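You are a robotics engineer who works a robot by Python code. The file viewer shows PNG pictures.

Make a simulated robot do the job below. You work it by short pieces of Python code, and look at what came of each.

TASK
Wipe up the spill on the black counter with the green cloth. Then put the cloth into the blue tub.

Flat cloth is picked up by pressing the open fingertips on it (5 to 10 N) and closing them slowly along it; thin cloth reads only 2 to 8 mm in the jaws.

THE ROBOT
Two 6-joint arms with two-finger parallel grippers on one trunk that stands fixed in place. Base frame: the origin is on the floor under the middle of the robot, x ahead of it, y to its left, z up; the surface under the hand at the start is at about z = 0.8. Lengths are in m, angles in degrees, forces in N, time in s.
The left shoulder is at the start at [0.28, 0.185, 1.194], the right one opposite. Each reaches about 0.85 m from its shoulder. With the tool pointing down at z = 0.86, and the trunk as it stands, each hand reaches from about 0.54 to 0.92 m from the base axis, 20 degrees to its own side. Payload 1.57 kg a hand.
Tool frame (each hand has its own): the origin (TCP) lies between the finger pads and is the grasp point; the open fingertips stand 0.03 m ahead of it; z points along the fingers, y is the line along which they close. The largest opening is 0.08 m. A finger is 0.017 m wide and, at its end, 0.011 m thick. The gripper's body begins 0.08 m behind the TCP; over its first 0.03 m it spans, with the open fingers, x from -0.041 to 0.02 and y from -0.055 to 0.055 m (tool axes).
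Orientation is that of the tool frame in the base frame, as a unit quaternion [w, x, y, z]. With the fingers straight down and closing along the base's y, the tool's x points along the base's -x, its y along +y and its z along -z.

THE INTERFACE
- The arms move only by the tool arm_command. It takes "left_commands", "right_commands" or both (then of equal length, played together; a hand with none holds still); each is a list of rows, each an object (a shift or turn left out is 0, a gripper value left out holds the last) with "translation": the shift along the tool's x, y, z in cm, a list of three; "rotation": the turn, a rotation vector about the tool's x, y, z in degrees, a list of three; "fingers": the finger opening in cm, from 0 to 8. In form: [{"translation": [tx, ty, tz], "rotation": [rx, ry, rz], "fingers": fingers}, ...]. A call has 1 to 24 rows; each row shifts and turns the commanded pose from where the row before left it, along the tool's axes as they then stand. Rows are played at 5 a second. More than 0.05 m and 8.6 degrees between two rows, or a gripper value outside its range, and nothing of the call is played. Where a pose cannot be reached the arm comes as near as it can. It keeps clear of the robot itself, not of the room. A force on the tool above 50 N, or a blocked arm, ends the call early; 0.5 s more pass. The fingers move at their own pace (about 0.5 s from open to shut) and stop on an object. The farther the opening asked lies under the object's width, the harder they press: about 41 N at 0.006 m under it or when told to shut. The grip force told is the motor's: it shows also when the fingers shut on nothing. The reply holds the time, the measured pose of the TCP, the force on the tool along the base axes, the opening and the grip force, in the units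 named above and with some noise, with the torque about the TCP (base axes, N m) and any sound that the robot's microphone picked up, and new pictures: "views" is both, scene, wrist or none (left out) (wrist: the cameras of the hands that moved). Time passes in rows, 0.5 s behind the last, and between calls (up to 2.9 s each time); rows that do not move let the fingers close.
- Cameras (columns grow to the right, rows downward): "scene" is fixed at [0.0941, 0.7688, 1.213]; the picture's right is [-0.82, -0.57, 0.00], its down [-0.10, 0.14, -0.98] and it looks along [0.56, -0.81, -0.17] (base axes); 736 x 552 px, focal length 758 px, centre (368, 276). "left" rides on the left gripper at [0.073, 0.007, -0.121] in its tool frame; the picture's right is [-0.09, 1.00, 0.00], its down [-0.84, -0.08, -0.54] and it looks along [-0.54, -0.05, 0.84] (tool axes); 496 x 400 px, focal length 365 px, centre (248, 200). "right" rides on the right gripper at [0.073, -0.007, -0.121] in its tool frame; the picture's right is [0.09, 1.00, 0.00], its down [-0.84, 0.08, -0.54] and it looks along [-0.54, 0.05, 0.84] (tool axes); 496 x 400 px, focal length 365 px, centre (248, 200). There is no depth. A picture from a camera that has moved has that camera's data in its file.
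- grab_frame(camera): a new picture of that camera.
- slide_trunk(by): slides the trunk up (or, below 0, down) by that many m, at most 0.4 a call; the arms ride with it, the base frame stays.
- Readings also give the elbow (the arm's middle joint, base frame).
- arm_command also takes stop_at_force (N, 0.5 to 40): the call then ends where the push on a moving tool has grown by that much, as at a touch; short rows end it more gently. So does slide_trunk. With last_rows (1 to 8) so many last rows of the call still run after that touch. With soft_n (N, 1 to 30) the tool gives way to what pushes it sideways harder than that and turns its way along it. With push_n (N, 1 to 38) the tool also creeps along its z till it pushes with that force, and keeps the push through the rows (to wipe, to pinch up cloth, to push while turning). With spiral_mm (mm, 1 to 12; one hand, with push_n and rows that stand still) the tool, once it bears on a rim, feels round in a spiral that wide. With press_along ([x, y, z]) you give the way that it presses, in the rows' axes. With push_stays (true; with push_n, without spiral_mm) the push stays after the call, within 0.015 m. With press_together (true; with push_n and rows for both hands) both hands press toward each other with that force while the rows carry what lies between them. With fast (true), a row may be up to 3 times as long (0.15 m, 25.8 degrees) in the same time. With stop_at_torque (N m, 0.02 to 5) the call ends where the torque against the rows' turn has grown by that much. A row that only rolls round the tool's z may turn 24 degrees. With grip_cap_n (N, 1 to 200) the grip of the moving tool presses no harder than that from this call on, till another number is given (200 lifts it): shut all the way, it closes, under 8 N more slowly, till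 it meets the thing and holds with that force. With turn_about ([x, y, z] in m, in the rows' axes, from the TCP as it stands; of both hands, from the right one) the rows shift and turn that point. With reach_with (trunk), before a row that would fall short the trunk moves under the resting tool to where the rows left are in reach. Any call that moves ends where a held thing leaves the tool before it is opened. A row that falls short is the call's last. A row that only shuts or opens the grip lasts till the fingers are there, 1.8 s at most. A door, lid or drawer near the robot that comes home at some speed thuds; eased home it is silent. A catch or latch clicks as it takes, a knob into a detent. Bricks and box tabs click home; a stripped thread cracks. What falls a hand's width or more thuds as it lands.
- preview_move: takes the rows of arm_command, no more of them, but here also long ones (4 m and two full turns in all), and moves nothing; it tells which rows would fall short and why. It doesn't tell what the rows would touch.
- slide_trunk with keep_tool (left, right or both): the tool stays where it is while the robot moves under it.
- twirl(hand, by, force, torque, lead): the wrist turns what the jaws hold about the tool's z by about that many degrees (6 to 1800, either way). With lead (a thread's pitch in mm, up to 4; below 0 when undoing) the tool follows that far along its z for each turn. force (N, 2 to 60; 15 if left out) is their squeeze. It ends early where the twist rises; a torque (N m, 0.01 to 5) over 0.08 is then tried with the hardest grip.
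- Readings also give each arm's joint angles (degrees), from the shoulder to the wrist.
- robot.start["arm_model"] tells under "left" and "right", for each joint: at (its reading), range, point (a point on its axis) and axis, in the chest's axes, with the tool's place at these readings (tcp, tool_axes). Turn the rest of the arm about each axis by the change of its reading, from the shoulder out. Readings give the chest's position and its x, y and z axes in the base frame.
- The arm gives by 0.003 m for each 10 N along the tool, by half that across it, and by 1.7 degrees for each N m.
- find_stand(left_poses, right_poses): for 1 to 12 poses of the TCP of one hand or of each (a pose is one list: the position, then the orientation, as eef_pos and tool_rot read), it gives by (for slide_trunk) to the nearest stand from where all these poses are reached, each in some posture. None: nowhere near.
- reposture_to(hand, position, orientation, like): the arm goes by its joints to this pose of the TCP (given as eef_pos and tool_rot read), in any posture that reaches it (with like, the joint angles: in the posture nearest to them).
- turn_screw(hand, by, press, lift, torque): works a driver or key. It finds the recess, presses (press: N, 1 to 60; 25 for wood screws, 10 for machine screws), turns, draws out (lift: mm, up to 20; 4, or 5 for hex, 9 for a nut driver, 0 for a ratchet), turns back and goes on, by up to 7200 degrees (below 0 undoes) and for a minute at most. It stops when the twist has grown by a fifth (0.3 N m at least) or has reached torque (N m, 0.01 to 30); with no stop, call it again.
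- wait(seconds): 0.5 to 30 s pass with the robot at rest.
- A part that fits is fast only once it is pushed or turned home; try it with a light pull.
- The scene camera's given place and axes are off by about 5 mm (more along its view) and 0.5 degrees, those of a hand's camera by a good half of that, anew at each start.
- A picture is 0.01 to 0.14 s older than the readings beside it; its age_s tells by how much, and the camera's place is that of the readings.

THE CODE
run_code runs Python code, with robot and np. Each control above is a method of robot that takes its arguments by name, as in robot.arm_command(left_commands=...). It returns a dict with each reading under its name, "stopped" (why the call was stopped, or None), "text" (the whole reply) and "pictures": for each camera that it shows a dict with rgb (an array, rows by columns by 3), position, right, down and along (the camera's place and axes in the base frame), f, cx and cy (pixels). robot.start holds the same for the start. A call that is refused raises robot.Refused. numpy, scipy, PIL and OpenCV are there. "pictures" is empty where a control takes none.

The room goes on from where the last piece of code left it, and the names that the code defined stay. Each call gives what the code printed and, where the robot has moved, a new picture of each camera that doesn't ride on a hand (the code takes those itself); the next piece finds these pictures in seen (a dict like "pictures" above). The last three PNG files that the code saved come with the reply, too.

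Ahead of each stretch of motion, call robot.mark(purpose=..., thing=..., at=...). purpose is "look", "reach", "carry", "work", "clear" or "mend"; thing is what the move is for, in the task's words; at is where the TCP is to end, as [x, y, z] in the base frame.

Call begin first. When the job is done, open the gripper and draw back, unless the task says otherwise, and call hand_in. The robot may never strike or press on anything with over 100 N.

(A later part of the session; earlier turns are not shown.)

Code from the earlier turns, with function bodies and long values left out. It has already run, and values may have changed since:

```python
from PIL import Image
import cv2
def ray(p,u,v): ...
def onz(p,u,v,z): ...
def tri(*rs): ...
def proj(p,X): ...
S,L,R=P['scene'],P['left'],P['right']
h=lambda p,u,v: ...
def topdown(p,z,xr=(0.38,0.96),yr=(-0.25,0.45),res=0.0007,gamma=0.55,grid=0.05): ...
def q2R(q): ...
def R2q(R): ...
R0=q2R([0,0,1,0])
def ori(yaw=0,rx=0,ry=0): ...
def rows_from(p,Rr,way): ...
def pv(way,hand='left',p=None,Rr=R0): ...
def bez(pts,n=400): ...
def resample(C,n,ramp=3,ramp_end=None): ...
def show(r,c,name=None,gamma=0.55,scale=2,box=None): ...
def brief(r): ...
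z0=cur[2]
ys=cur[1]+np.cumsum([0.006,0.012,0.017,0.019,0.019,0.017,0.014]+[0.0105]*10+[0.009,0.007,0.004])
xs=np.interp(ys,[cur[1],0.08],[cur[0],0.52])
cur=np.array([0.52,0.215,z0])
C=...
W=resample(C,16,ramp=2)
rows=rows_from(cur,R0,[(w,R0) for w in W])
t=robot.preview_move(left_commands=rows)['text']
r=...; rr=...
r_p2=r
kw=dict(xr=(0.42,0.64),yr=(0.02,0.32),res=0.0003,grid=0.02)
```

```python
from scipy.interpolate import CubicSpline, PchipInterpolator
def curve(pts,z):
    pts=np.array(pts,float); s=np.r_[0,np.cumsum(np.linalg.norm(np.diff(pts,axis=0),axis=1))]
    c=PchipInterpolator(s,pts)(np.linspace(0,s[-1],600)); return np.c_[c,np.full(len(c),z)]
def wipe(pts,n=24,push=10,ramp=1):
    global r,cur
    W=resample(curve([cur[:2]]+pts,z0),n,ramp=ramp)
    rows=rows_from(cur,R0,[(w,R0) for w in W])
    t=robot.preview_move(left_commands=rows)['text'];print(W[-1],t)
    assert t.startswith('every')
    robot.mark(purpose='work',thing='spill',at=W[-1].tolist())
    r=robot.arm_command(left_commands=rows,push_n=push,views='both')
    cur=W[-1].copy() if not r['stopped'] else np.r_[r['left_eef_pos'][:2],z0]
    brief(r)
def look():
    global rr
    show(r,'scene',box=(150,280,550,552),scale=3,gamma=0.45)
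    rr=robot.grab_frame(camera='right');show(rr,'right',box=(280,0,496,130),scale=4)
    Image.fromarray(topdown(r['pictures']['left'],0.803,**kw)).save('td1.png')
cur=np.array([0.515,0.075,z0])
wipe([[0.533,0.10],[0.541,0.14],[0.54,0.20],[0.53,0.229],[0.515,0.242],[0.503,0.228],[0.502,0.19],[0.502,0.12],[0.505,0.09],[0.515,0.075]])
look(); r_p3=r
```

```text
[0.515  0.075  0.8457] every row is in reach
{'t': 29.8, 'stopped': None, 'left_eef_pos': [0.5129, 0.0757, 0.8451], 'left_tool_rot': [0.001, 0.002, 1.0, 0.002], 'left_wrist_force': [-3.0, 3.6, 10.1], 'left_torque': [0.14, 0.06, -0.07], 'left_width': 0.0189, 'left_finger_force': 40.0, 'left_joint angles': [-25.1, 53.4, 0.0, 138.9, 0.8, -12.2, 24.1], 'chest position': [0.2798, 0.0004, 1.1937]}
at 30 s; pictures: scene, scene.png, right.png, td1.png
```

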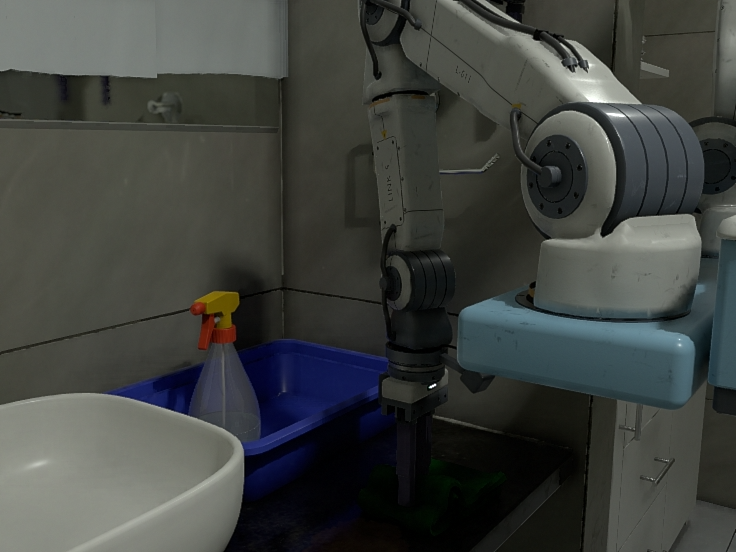

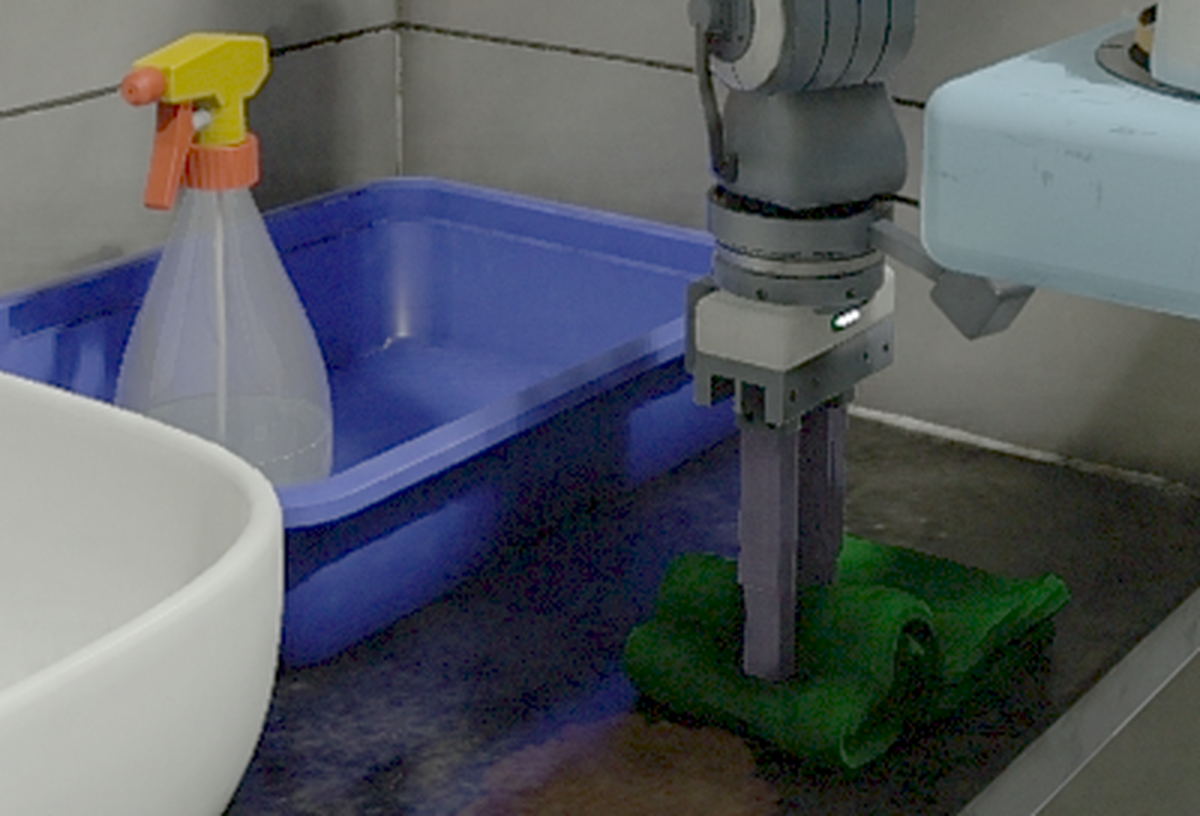

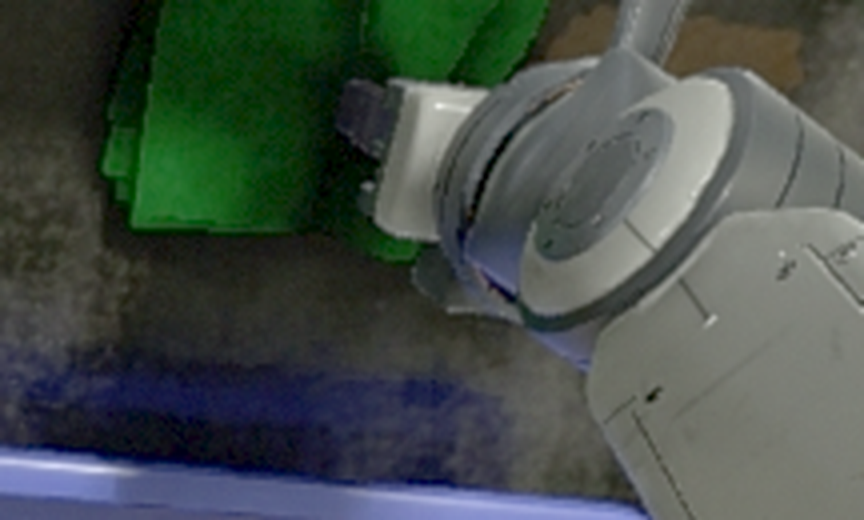

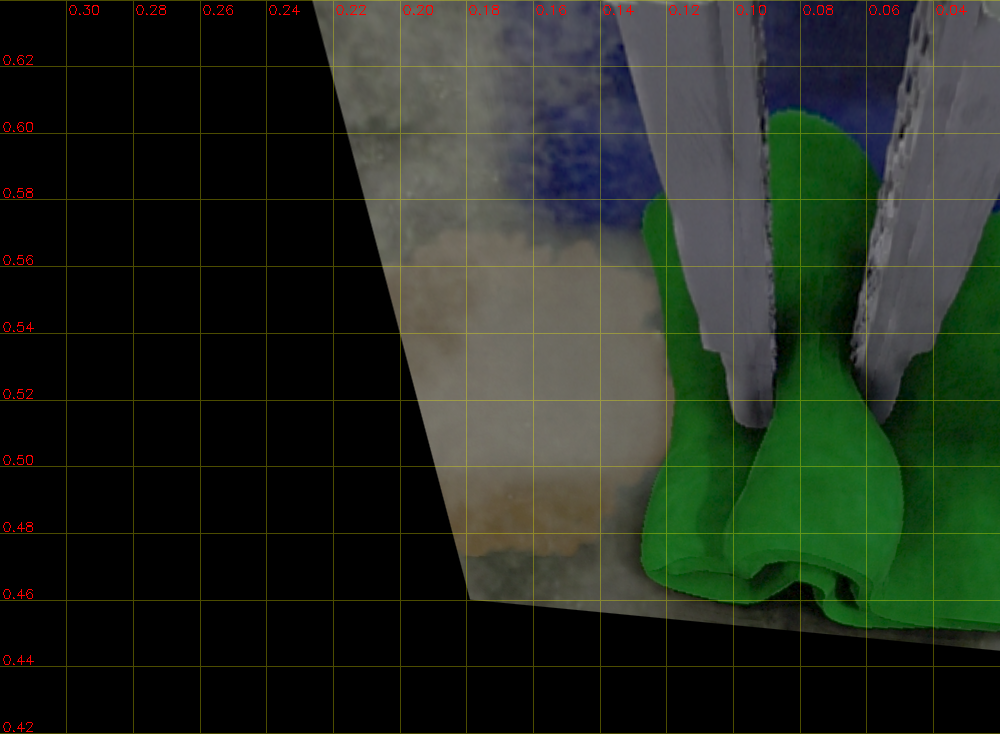

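```python
def tint(p,xs=np.arange(0.58,0.459,-0.01),ys=np.arange(0.20,0.125,-0.01),rad=3):
    im=np.array(p['rgb']).astype(float)
    print('      '+' '.join('%5.2f'%y for y in ys))
    for x in xs:
        o=[]
        for y in ys:
            u,v=proj(p,[x,y,0.803]);u=int(u);v=int(v)
            if rad<=u<im.shape[1]-rad and rad<=v<im.shape[0]-rad:
                c=((im[v-rad:v+rad+1,u-rad:u+rad+1]/255)**2.2).mean((0,1))*1000;o.append('%5.1f'%(c[0]-c[1]))
            else:o.append('    .')
        print('%.3f'%x,' '.join(o))
tint(r_p2['pictures']['left']);tint(r_p3['pictures']['left'])
tint(rr['pictures']['right'],xs=[0.49,0.485,0.48,0.47],ys=np.arange(0.25,0.135,-0.01),rad=1)
show(r,'left',gamma=0.8)
```

```text
0.20  0.19  0.18  0.17  0.16  0.15  0.14  0.13
0.580  -0.0  -0.1  -1.9  -1.6  -0.4  -0.5  -0.6  -0.5
0.570  -0.5   4.0  10.7   8.0  -0.6  -0.7  -1.2  -0.7
0.560  15.5  23.0  20.3  17.7  18.6  18.0  13.4  -0.1
0.550  21.3  21.3  19.5  16.8  17.5  17.4  14.6  15.4
0.540     .  19.7  16.8  17.1  17.9  16.7  14.7  15.8
0.530     .  19.6  16.5  17.0  16.9  17.4  14.8  14.5
0.520     .  16.3  16.7  17.8  17.7  16.4  14.2  14.9
0.510     .  19.6  17.6  16.5  16.9  16.9  14.4  15.7
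0.500     .     .  20.3  20.9  19.5  18.8  16.9  17.3
0.490     .     .  22.8  24.7  22.2  22.9  21.5  -0.8
0.480     .     .  25.8  25.0  24.2  24.0   2.6  -0.3
0.470     .     .  -0.5  -0.9  -0.7   0.1  -0.8  -0.0
0.460     .     .     .     .     .  -0.3   0.1  -0.6
       0.20  0.19  0.18  0.17  0.16  0.15  0.14  0.13
0.580  -0.2  -0.1  -1.5  -1.0  -0.3  -0.3  -0.3  -0.3
0.570  -0.4   0.6   4.2   2.2  -0.6  -0.5  -0.8  -0.5
0.560   5.6   8.1   7.1   6.4   6.4   4.9   3.2  -0.9
0.550   7.3   6.4   7.3   4.0   4.8   4.7   3.9   4.2
0.540     .   7.5   6.1   3.8   4.1   4.0   3.9   5.0
0.530     .   7.0   5.2   4.3   3.2   3.7   3.7   4.0
0.520     .   5.2   4.8   4.8   3.6   3.5   3.6   4.0
0.510     .   5.0   5.1   3.4   3.7   3.8   2.9   3.8
0.500     .     .   6.3   5.6   5.4   4.2   4.5   5.4
0.490     .     .   8.7   9.2   7.5   6.3   6.1  -0.5
0.480     .     .   9.6   9.0   8.0   7.0   2.4  -0.2
0.470     .     .  -0.3  -0.6  -0.5  -0.1  -0.3  -0.1
0.460     .     .     .     .   0.2  -0.5   0.0  -0.2
       0.25  0.24  0.23  0.22  0.21  0.20  0.19  0.18  0.17  0.16  0.15  0.14
0.490   1.1   2.2   6.6   5.1   4.5   5.7   6.5  -2.0  -7.7   0.5   3.6   2.5
0.485   0.7   0.5   7.6   6.5   6.1   6.3   6.2  -2.0  -8.2   1.6   4.3   0.5
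0.480   0.7   0.4   6.8   7.6   6.5   6.5   6.3  -2.8  -7.5   1.6   3.3   0.2
0.470   0.4  -0.1  -0.1  -0.2  -0.2     .     .     .     .     .     .     .
at 30 s; pictures: left.png
```

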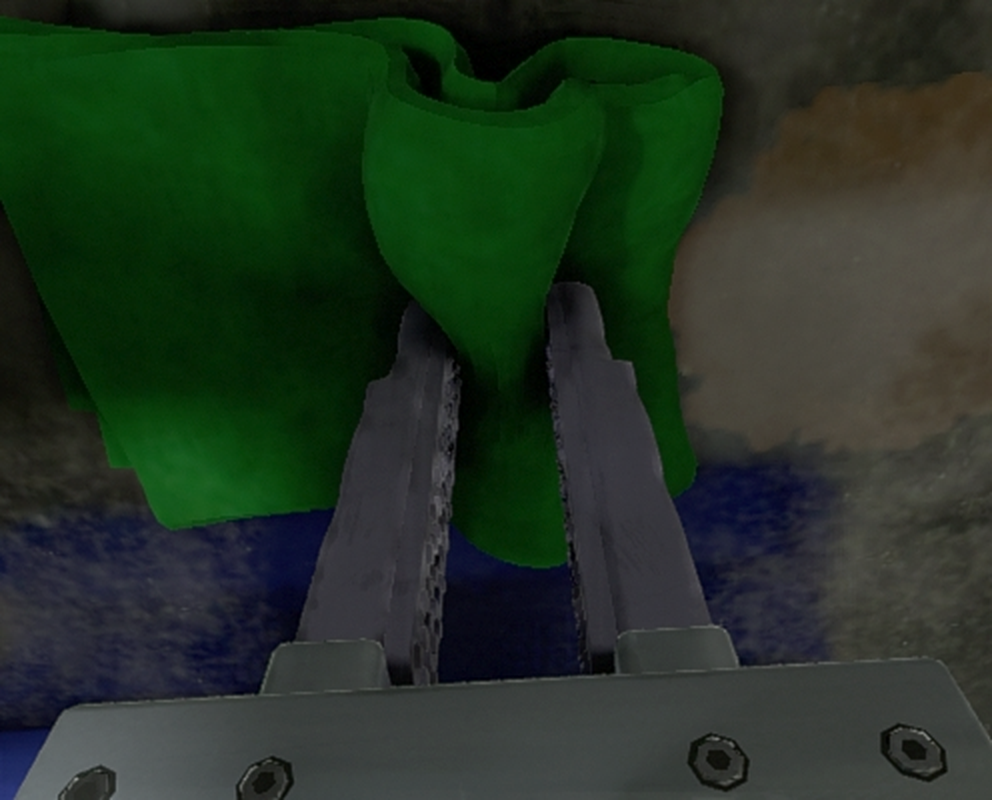

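```python
wipe([[0.528,0.10],[0.535,0.14],[0.535,0.20],[0.526,0.233],[0.508,0.256],[0.501,0.235],[0.501,0.19],[0.504,0.165],[0.518,0.152],[0.532,0.168],[0.535,0.20],[0.526,0.233],[0.508,0.256]])
if not r['stopped']:
    wipe([[0.501,0.235],[0.501,0.19],[0.504,0.175],[0.516,0.165],[0.528,0.178],[0.53,0.205],[0.523,0.235],[0.508,0.256],[0.501,0.235],[0.501,0.19],[0.502,0.12],[0.505,0.09],[0.515,0.075]])
look(); r_p4=r
tint(r['pictures']['left']);tint(rr['pictures']['right'],xs=[0.49,0.485,0.48,0.47],ys=np.arange(0.25,0.135,-0.01),rad=1)
```

```text
[0.508  0.256  0.8457] every row is in reach
{'t': 35.1, 'stopped': None, 'left_eef_pos': [0.5118, 0.2552, 0.8449], 'left_tool_rot': [0.006, 0.004, 1.0, -0.001], 'left_wrist_force': [3.8, -3.1, 11.1], 'left_torque': [-0.12, -0.13, -0.1], 'left_width': 0.0186, 'left_finger_force': 39.3, 'left_joint angles': [17.4, 53.9, 0.0, 142.4, -1.5, -17.0, -16.4], 'chest position': [0.2801, -0.0, 1.1936]}
[0.515  0.075  0.8457] every row is in reach
{'t': 40.6, 'stopped': None, 'left_eef_pos': [0.5129, 0.0762, 0.8449], 'left_tool_rot': [0.0, 0.002, 1.0, 0.002], 'left_wrist_force': [-2.7, 3.4, 9.3], 'left_torque': [0.11, 0.08, -0.1], 'left_width': 0.0187, 'left_finger_force': 39.5, 'left_joint angles': [-25.2, 53.4, 0.0, 139.0, 0.7, -12.3, 24.2], 'chest position': [0.2798, 0.0004, 1.1937]}
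       0.20  0.19  0.18  0.17  0.16  0.15  0.14  0.13
0.580   0.4  -0.3  -1.9  -1.2  -0.7  -0.4  -0.7  -0.4
0.570  -0.4   0.1   1.2  -0.5  -0.9  -1.1  -1.4  -0.7
0.560   0.8   1.9   1.1  -0.2  -0.8  -0.4  -0.1  -1.9
0.550   1.4   1.1   1.5  -1.9  -1.4  -1.6  -2.2  -1.2
0.540     .   0.9  -0.5  -2.3  -1.1  -1.7  -1.2  -0.5
0.530     .   0.3  -1.8  -2.0  -3.2  -2.0  -2.0  -0.9
0.520     .  -2.9  -3.7  -2.2  -2.7  -2.5  -2.2  -1.2
0.510     .  -2.7  -2.0  -3.0  -1.7  -1.8  -2.5  -2.4
0.500     .     .  -1.1  -0.3   0.0  -2.1  -1.7  -0.4
0.490     .     .   1.2   1.8   1.0   1.1   1.0  -0.6
0.480     .     .   2.0   2.3   1.3   1.8  -0.5  -0.0
0.470     .     .     .  -0.9  -0.7  -0.5  -0.5  -0.2
0.460     .     .     .     .   0.0  -0.7   0.1  -0.6
       0.25  0.24  0.23  0.22  0.21  0.20  0.19  0.18  0.17  0.16  0.15  0.14
0.490   0.6   0.9   1.1  -0.3   0.2   0.8   2.0  -3.3  -8.1  -3.0   0.5   0.3
0.485   0.6   0.9   1.5   1.4   1.5   1.4   1.4  -1.8  -9.1  -1.5   0.4  -0.3
0.480   0.1   0.1   1.3   1.1   1.5   1.4   1.5  -2.8 -10.9  -1.7   0.7  -0.2
0.470  -0.3   0.5  -0.1  -0.2  -0.0     .     .     .     .     .     .     .
at 41 s; pictures: scene, scene.png, right.png, td1.png
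```

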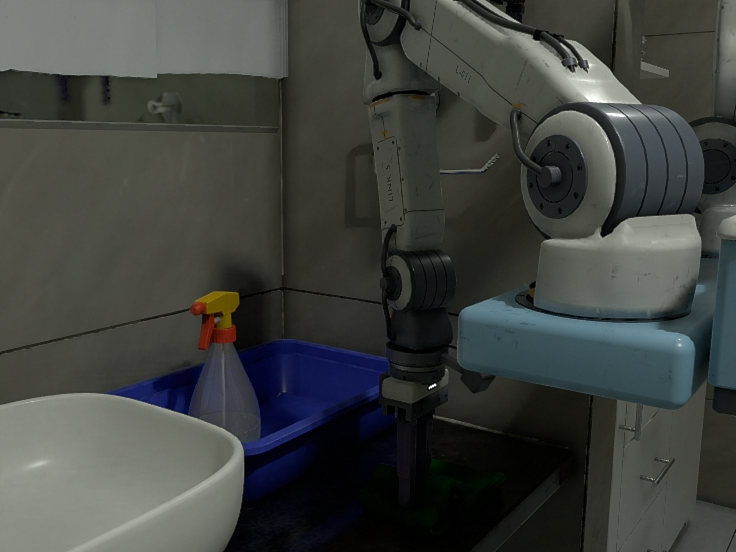

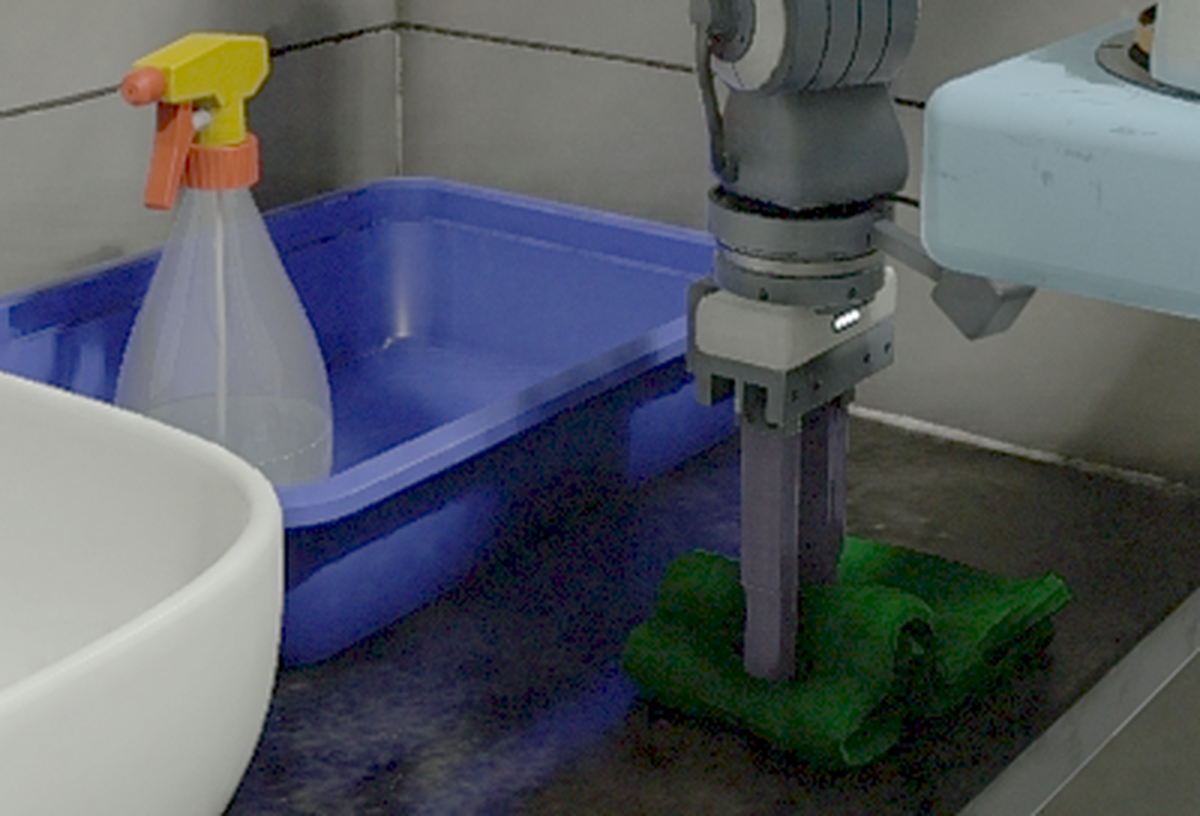

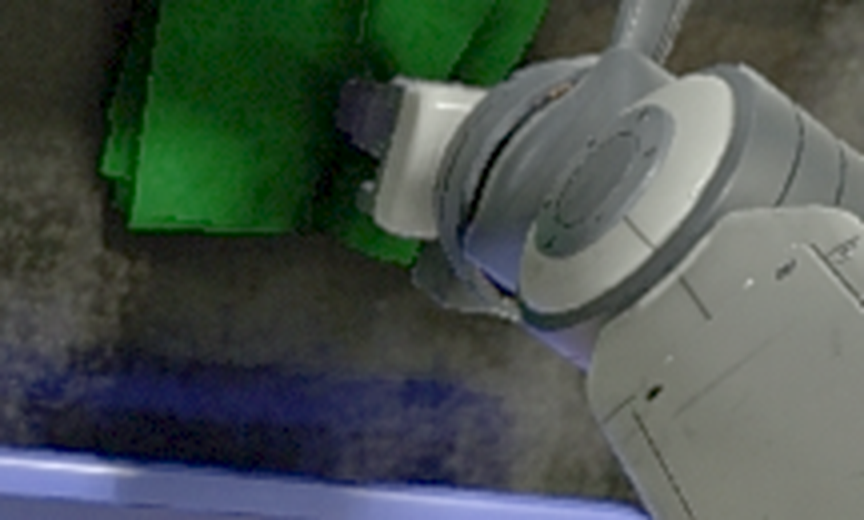

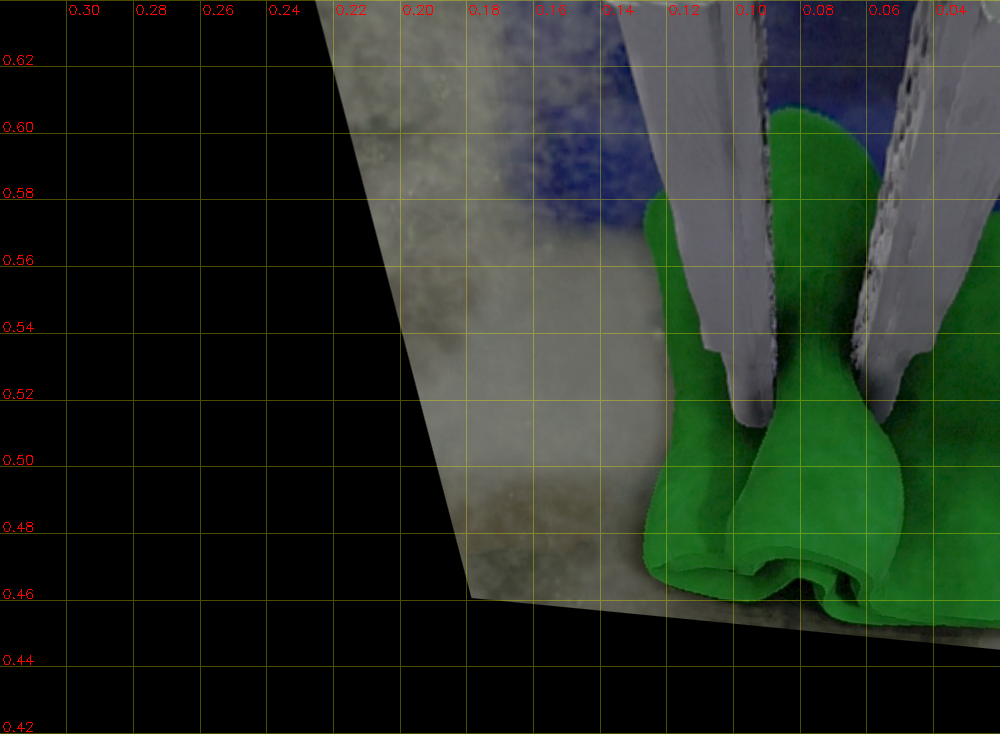

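```python
def avg(cam,n=6):
    ps=[robot.grab_frame(camera=cam)['pictures'][cam] for _ in range(n)]
    p=dict(ps[-1]);p['rgb']=np.mean([np.array(q['rgb'],float) for q in ps],0);return p
def enh(p,k=6,s=1.2):
    im=cv2.GaussianBlur(np.array(p['rgb'],np.float32),(0,0),s)
    m=im.mean(2,keepdims=True)
    q=dict(p);q['rgb']=np.clip(m+(im-m)*k,0,255);return q
pa=avg('left')
a=np.hstack([enh(r_p3['pictures']['left'],3)['rgb'][:280,280:],enh(pa,3)['rgb'][:280,280:]])
Image.fromarray((255*(a/255)**0.6).astype(np.uint8)).resize((a.shape[1]*3,a.shape[0]*3),Image.BICUBIC).save('e1.png')
show({'s':enh(avg('scene'),2)},'s','e2',box=(250,440,520,552),scale=4,gamma=0.4)
show({'s':enh(avg('right'),3,0.7)},'s','e3',box=(380,0,496,70),scale=8,gamma=0.55)
```

```text
at 41 s; pictures: e1.png, e2.png, e3.png
```

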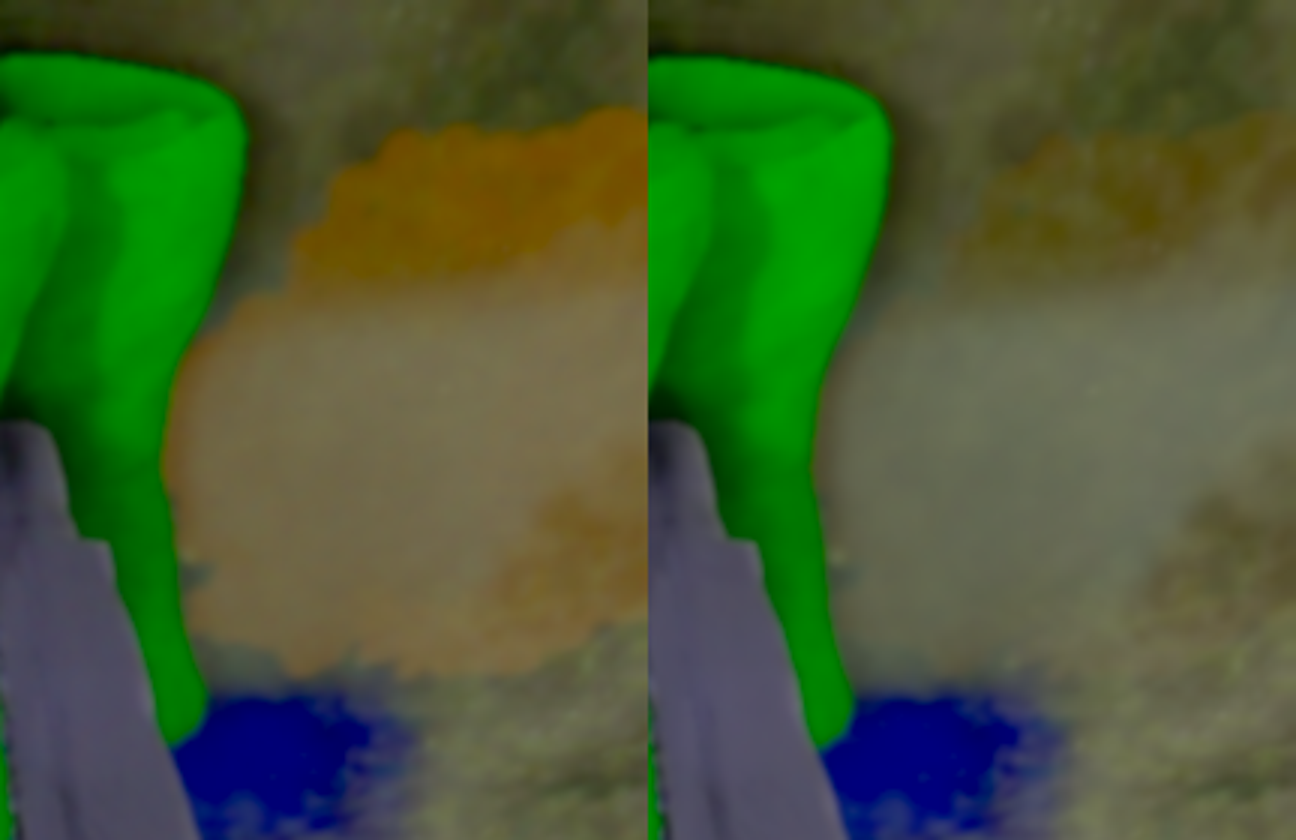

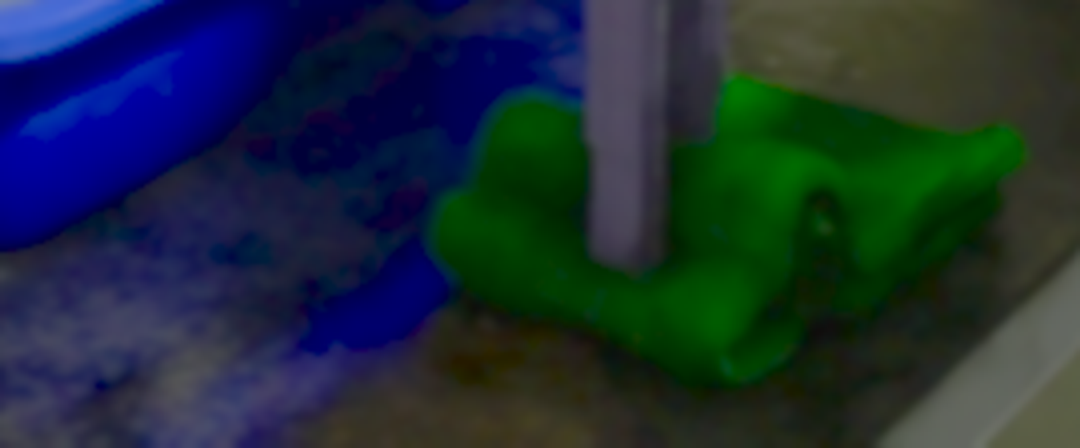

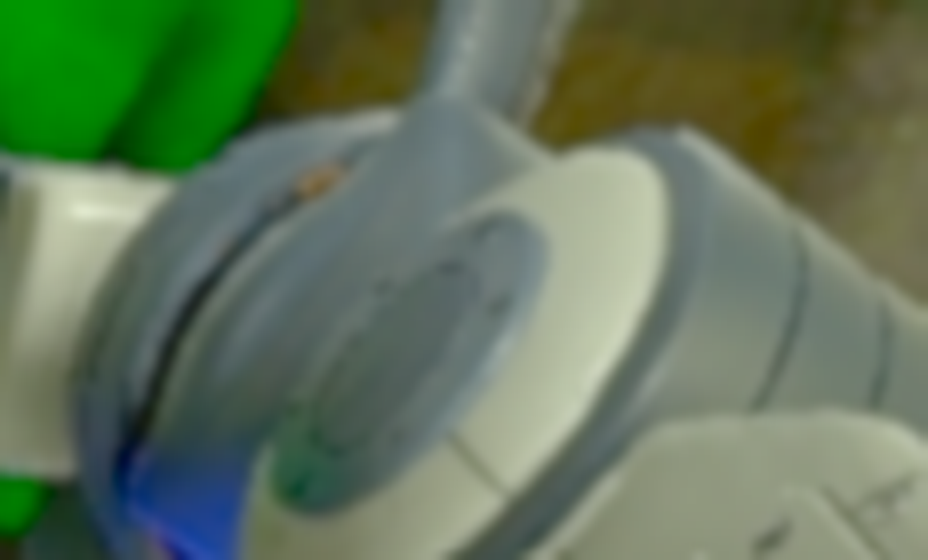

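```python
wipe([[0.533,0.10],[0.543,0.14],[0.542,0.20],[0.528,0.232],[0.508,0.256],[0.500,0.235],[0.500,0.19],[0.502,0.16],[0.52,0.142],[0.538,0.162],[0.541,0.20],[0.528,0.232],[0.508,0.256]],push=14)
if not r['stopped']:
    wipe([[0.500,0.235],[0.500,0.19],[0.503,0.165],[0.514,0.152],[0.524,0.17],[0.525,0.205],[0.521,0.235],[0.508,0.256],[0.500,0.235],[0.499,0.19],[0.499,0.12],[0.503,0.09],[0.515,0.075]],push=14)
r_p5=r
pb=avg('left');pr5=avg('right')
tint(pb);tint(pr5,xs=[0.49,0.485,0.48,0.47],ys=np.arange(0.25,0.135,-0.01),rad=1)
a=np.hstack([enh(pa,3)['rgb'][:280,280:],enh(pb,3)['rgb'][:280,280:]])
Image.fromarray((255*(a/255)**0.6).astype(np.uint8)).resize((a.shape[1]*3,a.shape[0]*3),Image.BICUBIC).save('e1.png')
show(r,'left',gamma=0.8)
show({'s':enh(pr5,3,0.7)},'s','e3',box=(380,0,496,70),scale=8,gamma=0.55)
```

```text
[0.508  0.256  0.8457] every row is in reach
{'t': 46.0, 'stopped': None, 'left_eef_pos': [0.5104, 0.255, 0.8429], 'left_tool_rot': [0.007, 0.004, 1.0, -0.002], 'left_wrist_force': [5.1, -5.4, 15.3], 'left_torque': [-0.15, -0.14, -0.07], 'left_width': 0.0187, 'left_finger_force': 39.3, 'left_joint angles': [17.6, 54.2, 0.0, 142.4, -2.0, -17.3, -16.1], 'chest position': [0.28, -0.0, 1.1937]}
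[0.515  0.075  0.8457] every row is in reach
{'t': 51.4, 'stopped': None, 'left_eef_pos': [0.5117, 0.0751, 0.8454], 'left_tool_rot': [-0.003, 0.001, 1.0, 0.002], 'left_wrist_force': [-3.5, 4.1, 13.0], 'left_torque': [0.13, 0.12, -0.09], 'left_width': 0.0187, 'left_finger_force': 39.6, 'left_joint angles': [-25.2, 53.5, 0.0, 138.9, 0.6, -12.2, 24.4], 'chest position': [0.2797, 0.0004, 1.1937]}
       0.20  0.19  0.18  0.17  0.16  0.15  0.14  0.13
0.580   0.2  -0.1  -1.7  -1.3  -0.5  -0.4  -0.6  -0.4
0.570  -0.5  -0.3  -0.7  -1.4  -0.7  -0.7  -1.0  -0.5
0.560  -0.5   0.3  -0.7  -2.2  -1.9  -1.7  -2.3  -2.2
0.550  -0.3  -1.1  -0.5  -3.7  -2.9  -3.3  -3.4  -2.7
0.540     .  -0.6  -2.4  -4.0  -3.3  -3.5  -3.4  -2.8
0.530     .  -2.1  -3.6  -4.0  -4.0  -4.4  -3.9  -3.4
0.520     .  -4.5  -4.7  -4.4  -4.5  -4.3  -4.2  -3.6
0.510     .  -4.6  -4.0  -4.8  -3.7  -4.1  -4.5  -3.8
0.500     .     .  -3.3  -2.5  -2.8  -4.2  -4.0  -2.8
0.490     .     .  -1.5  -0.5  -0.9  -1.2  -1.3  -0.8
0.480     .     .  -0.2  -0.4  -0.9  -0.9  -0.9  -0.1
0.470     .     .  -0.4  -0.7  -0.6  -0.3  -0.5  -0.2
0.460     .     .     .  -0.5   0.1  -0.6   0.1  -0.4
       0.25  0.24  0.23  0.22  0.21  0.20  0.19  0.18  0.17  0.16  0.15  0.14
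0.490   0.8   0.4  -0.3  -1.8  -4.1  -0.7  -0.0  -3.6  -9.0  -4.9  -1.0  -0.1
0.485   0.4   0.5   0.1   0.1   0.0  -0.2   0.1  -1.3  -7.7  -2.9  -0.5  -0.0
0.480   1.0   0.3  -0.1  -0.1   0.1  -0.0  -0.1  -2.8  -8.8  -2.6  -0.0  -0.1
0.470   0.2   0.1  -0.1   0.2   0.1     .     .     .     .     .     .     .
at 51 s; pictures: scene, e1.png, left.png, e3.png
```

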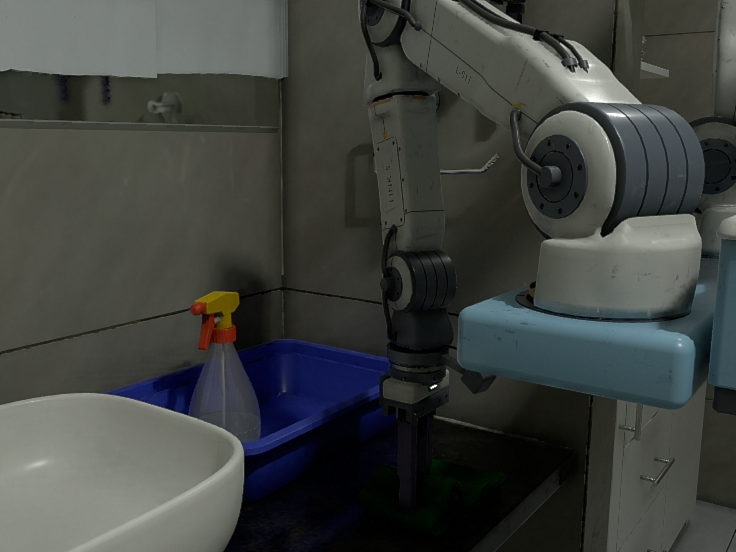

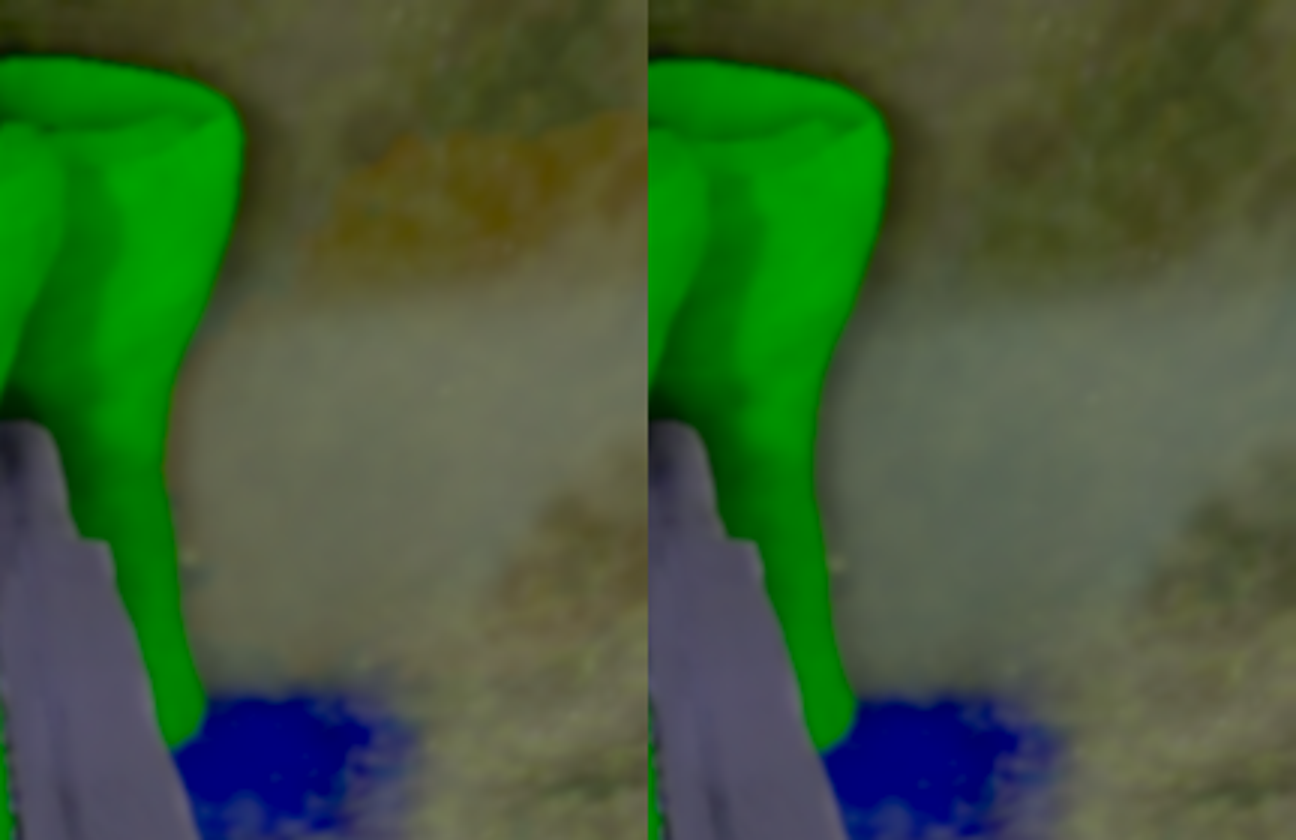

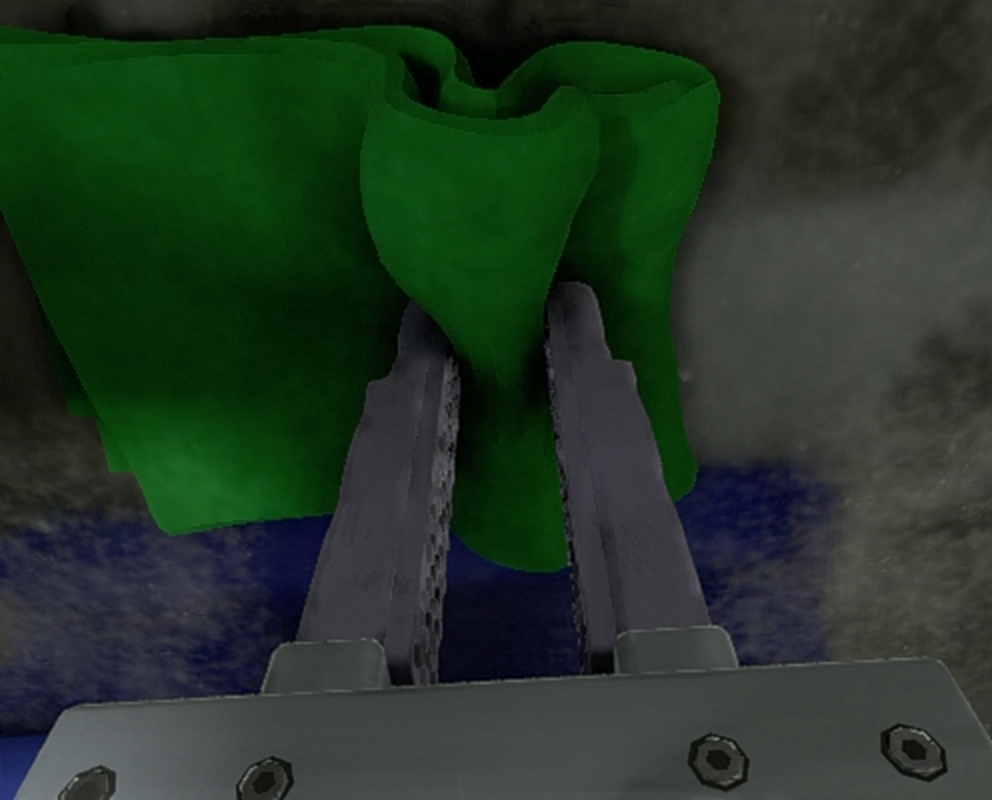

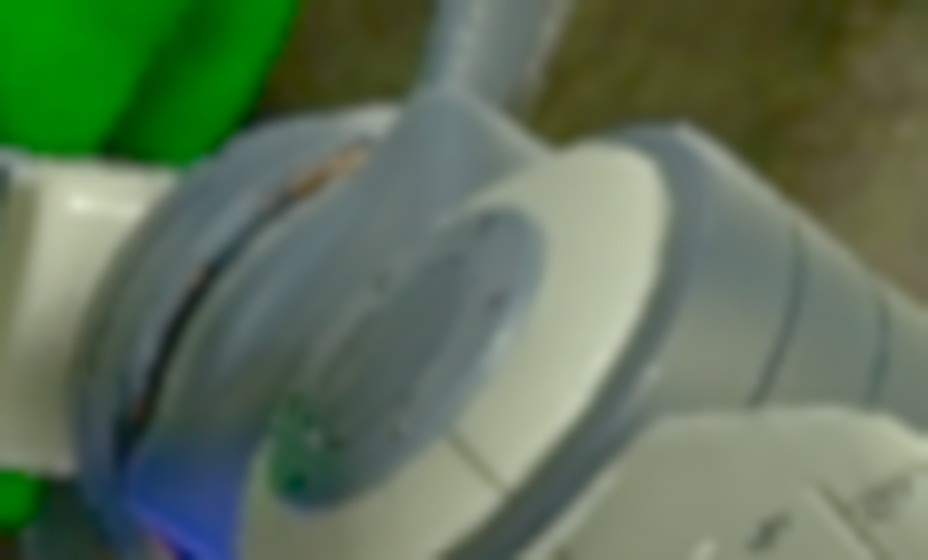

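```python
cur=np.array([0.515,0.075,0.842])
Rc=q2R([0.002,0.002,1,0])
G=np.array([0.55,0.055,1.03])
W=resample(bez([cur,[0.515,0.075,0.93],[0.522,0.072,0.99],G]),9,ramp=2,ramp_end=1)
rows=rows_from(cur,Rc,[(w,R0) for w in W])
W2=resample(bez([G,[0.60,0.02,1.09],[0.755,-0.045,1.11],[0.765,-0.05,0.98]]),11,ramp=1)
t=robot.preview_move(left_commands=rows_from(cur,Rc,[(w,R0) for w in np.vstack([W,W2,[[0.76,-0.03,0.87]]])]))['text'];print(t)
assert t.startswith('every')
robot.mark(purpose='carry',thing='green cloth',at=[0.76,-0.04,0.87])
r=robot.arm_command(left_commands=rows,views='both');cur=G.copy()
brief(r)
pc=avg('left')
show({'s':pc},'s','left');show(r,'scene',box=(150,230,550,552),scale=3,gamma=0.45)
Image.fromarray(topdown(enh(pc,3,0.7),0.803,**kw)).save('td1.png')
```

```text
every row is in reach
{'t': 53.8, 'stopped': None, 'left_eef_pos': [0.5501, 0.0558, 1.0288], 'left_tool_rot': [0.001, 0.0, 1.0, -0.001], 'left_wrist_force': [-0.2, -0.1, 0.2], 'left_torque': [0.02, -0.01, -0.08], 'left_width': 0.0186, 'left_finger_force': 38.8, 'left_joint angles': [-25.7, 17.7, 0.0, 135.1, 0.2, 27.1, 25.4], 'chest position': [0.2802, 0.0003, 1.1935]}
at 54 s; pictures: scene, left.png, scene.png, td1.png
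```

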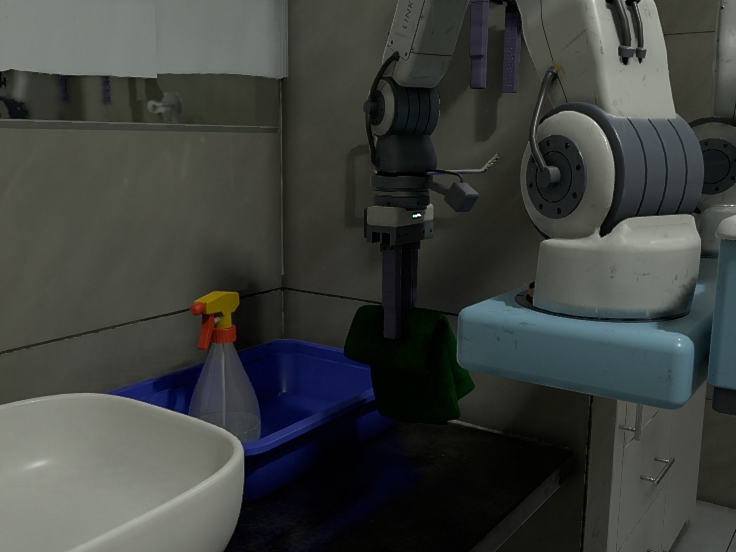

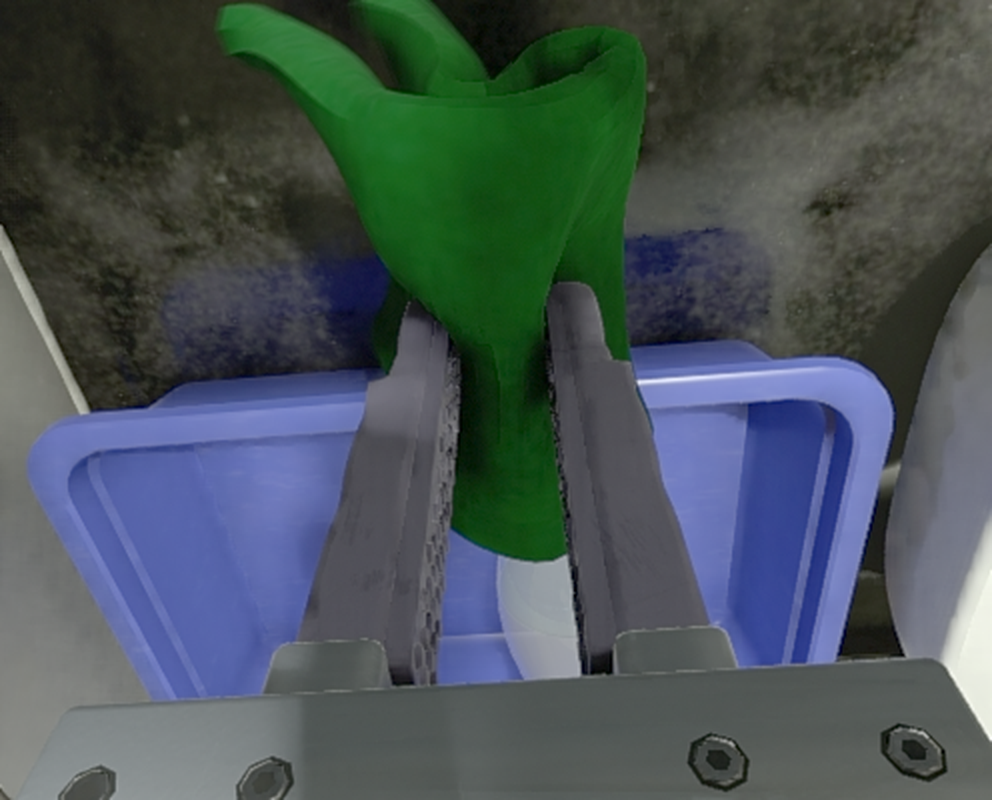

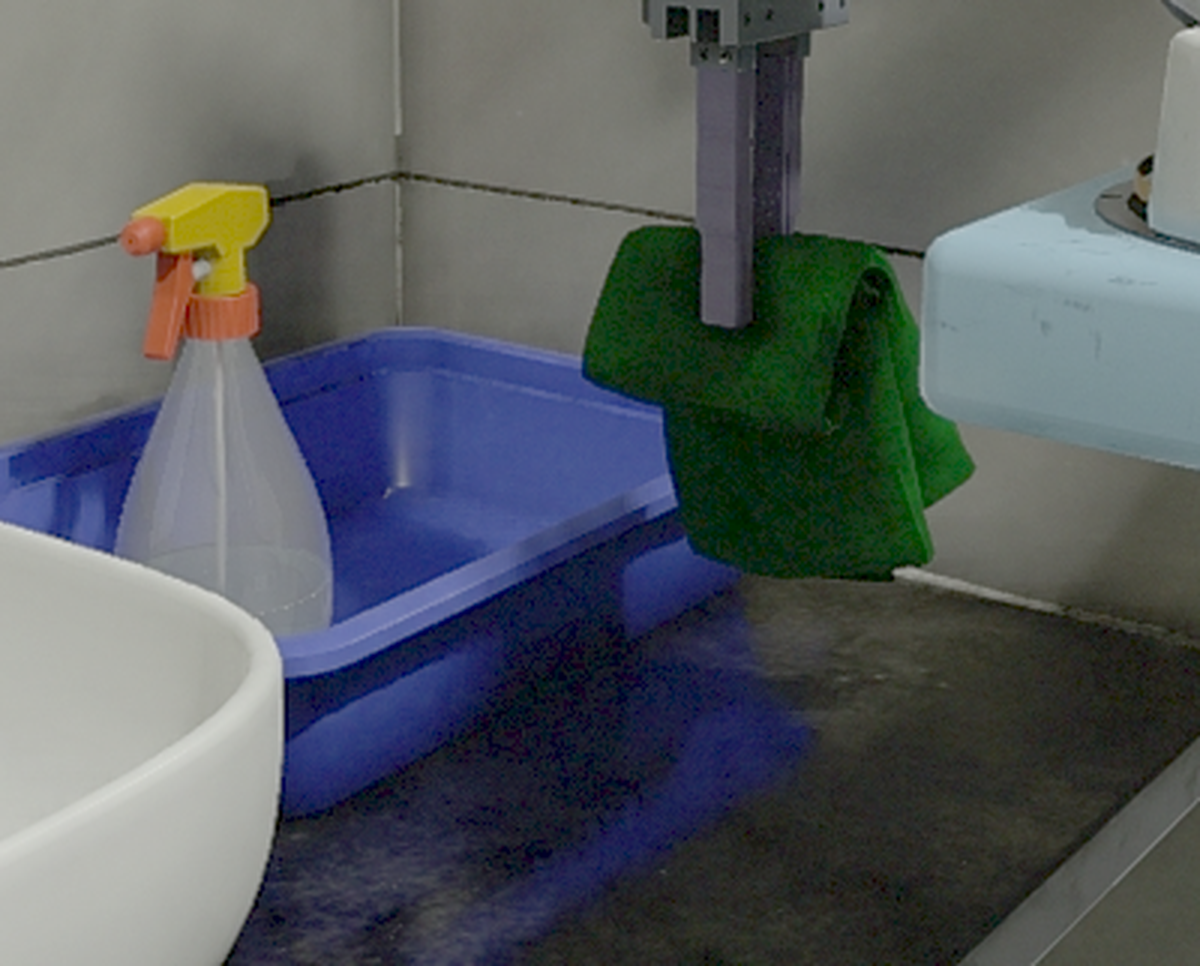

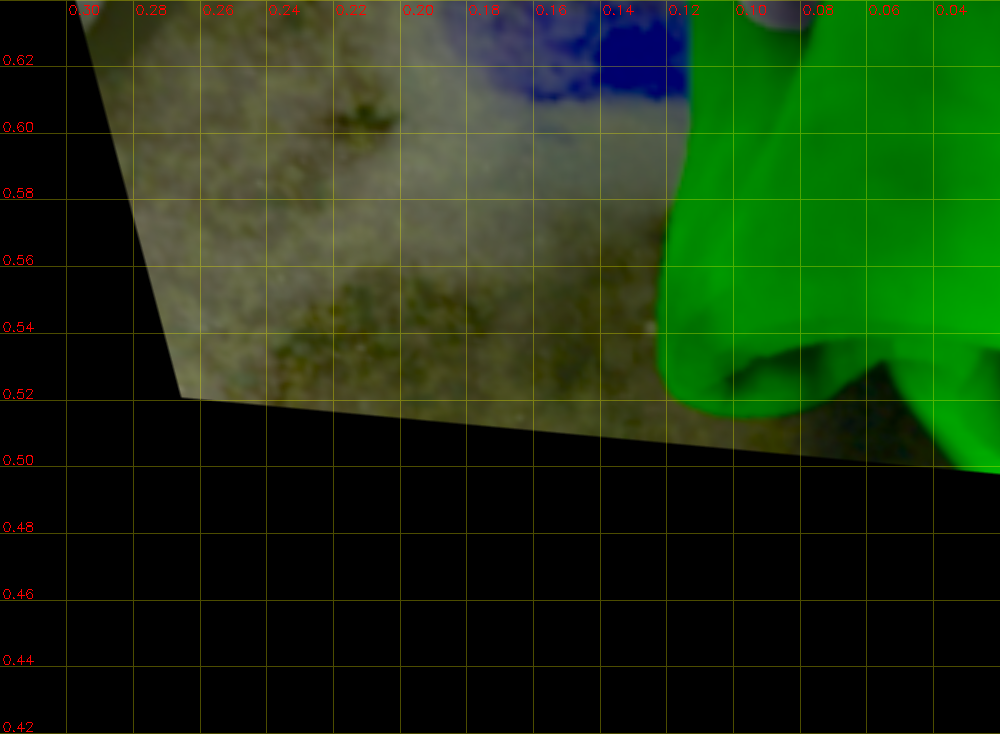

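```python
C=np.vstack([bez([cur,[0.585,0.03,1.085],[0.72,-0.045,1.085],[0.755,-0.06,1.05]]),
             bez([[0.755,-0.06,1.05],[0.775,-0.068,1.03],[0.775,-0.068,0.98],[0.775,-0.068,0.935]]),
             bez([[0.775,-0.068,0.935],[0.775,-0.066,0.915],[0.775,-0.042,0.895],[0.775,-0.038,0.865]])])
W=resample(C,21,ramp=2,ramp_end=7)
rows=rows_from(cur,R0,[(w,R0) for w in W])
t=robot.preview_move(left_commands=rows)['text'];print(t,W.round(3))
assert t.startswith('every')
robot.mark(purpose='carry',thing='green cloth',at=W[-1].tolist())
r=robot.arm_command(left_commands=rows,views='both');cur=W[-1].copy()
brief(r)
show(r,'left');show(r,'scene',box=(100,230,500,552),scale=3,gamma=0.45);show(robot.grab_frame(camera='right'),'right')
```

```text
every row is in reach [[ 0.555  0.052  1.037]
 [ 0.567  0.044  1.048]
 [ 0.588  0.031  1.06 ]
 [ 0.61   0.018  1.067]
 [ 0.633  0.005  1.072]
 [ 0.657 -0.009  1.074]
 [ 0.681 -0.022  1.074]
 [ 0.704 -0.035  1.071]
 [ 0.728 -0.047  1.065]
 [ 0.75  -0.058  1.054]
 [ 0.765 -0.064  1.033]
 [ 0.772 -0.067  1.007]
 [ 0.774 -0.068  0.98 ]
 [ 0.775 -0.068  0.953]
 [ 0.775 -0.067  0.93 ]
 [ 0.775 -0.058  0.911]
 [ 0.775 -0.05   0.897]
 [ 0.775 -0.044  0.885]
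 [ 0.775 -0.04   0.875]
 [ 0.775 -0.039  0.868]
 [ 0.775 -0.038  0.865]]
{'t': 59.0, 'stopped': None, 'left_eef_pos': [0.7746, -0.0379, 0.8649], 'left_tool_rot': [0.001, 0.0, 1.0, -0.001], 'left_wrist_force': [-0.1, 0.9, 3.5], 'left_torque': [0.09, -0.03, -0.08], 'left_width': 0.0186, 'left_finger_force': 38.6, 'left_joint angles': [-24.2, 68.7, 0.0, 68.6, 0.0, 42.5, 24.1], 'chest position': [0.2801, 0.0003, 1.1936]}
at 59 s; pictures: scene, left.png, scene.png, right.png
```

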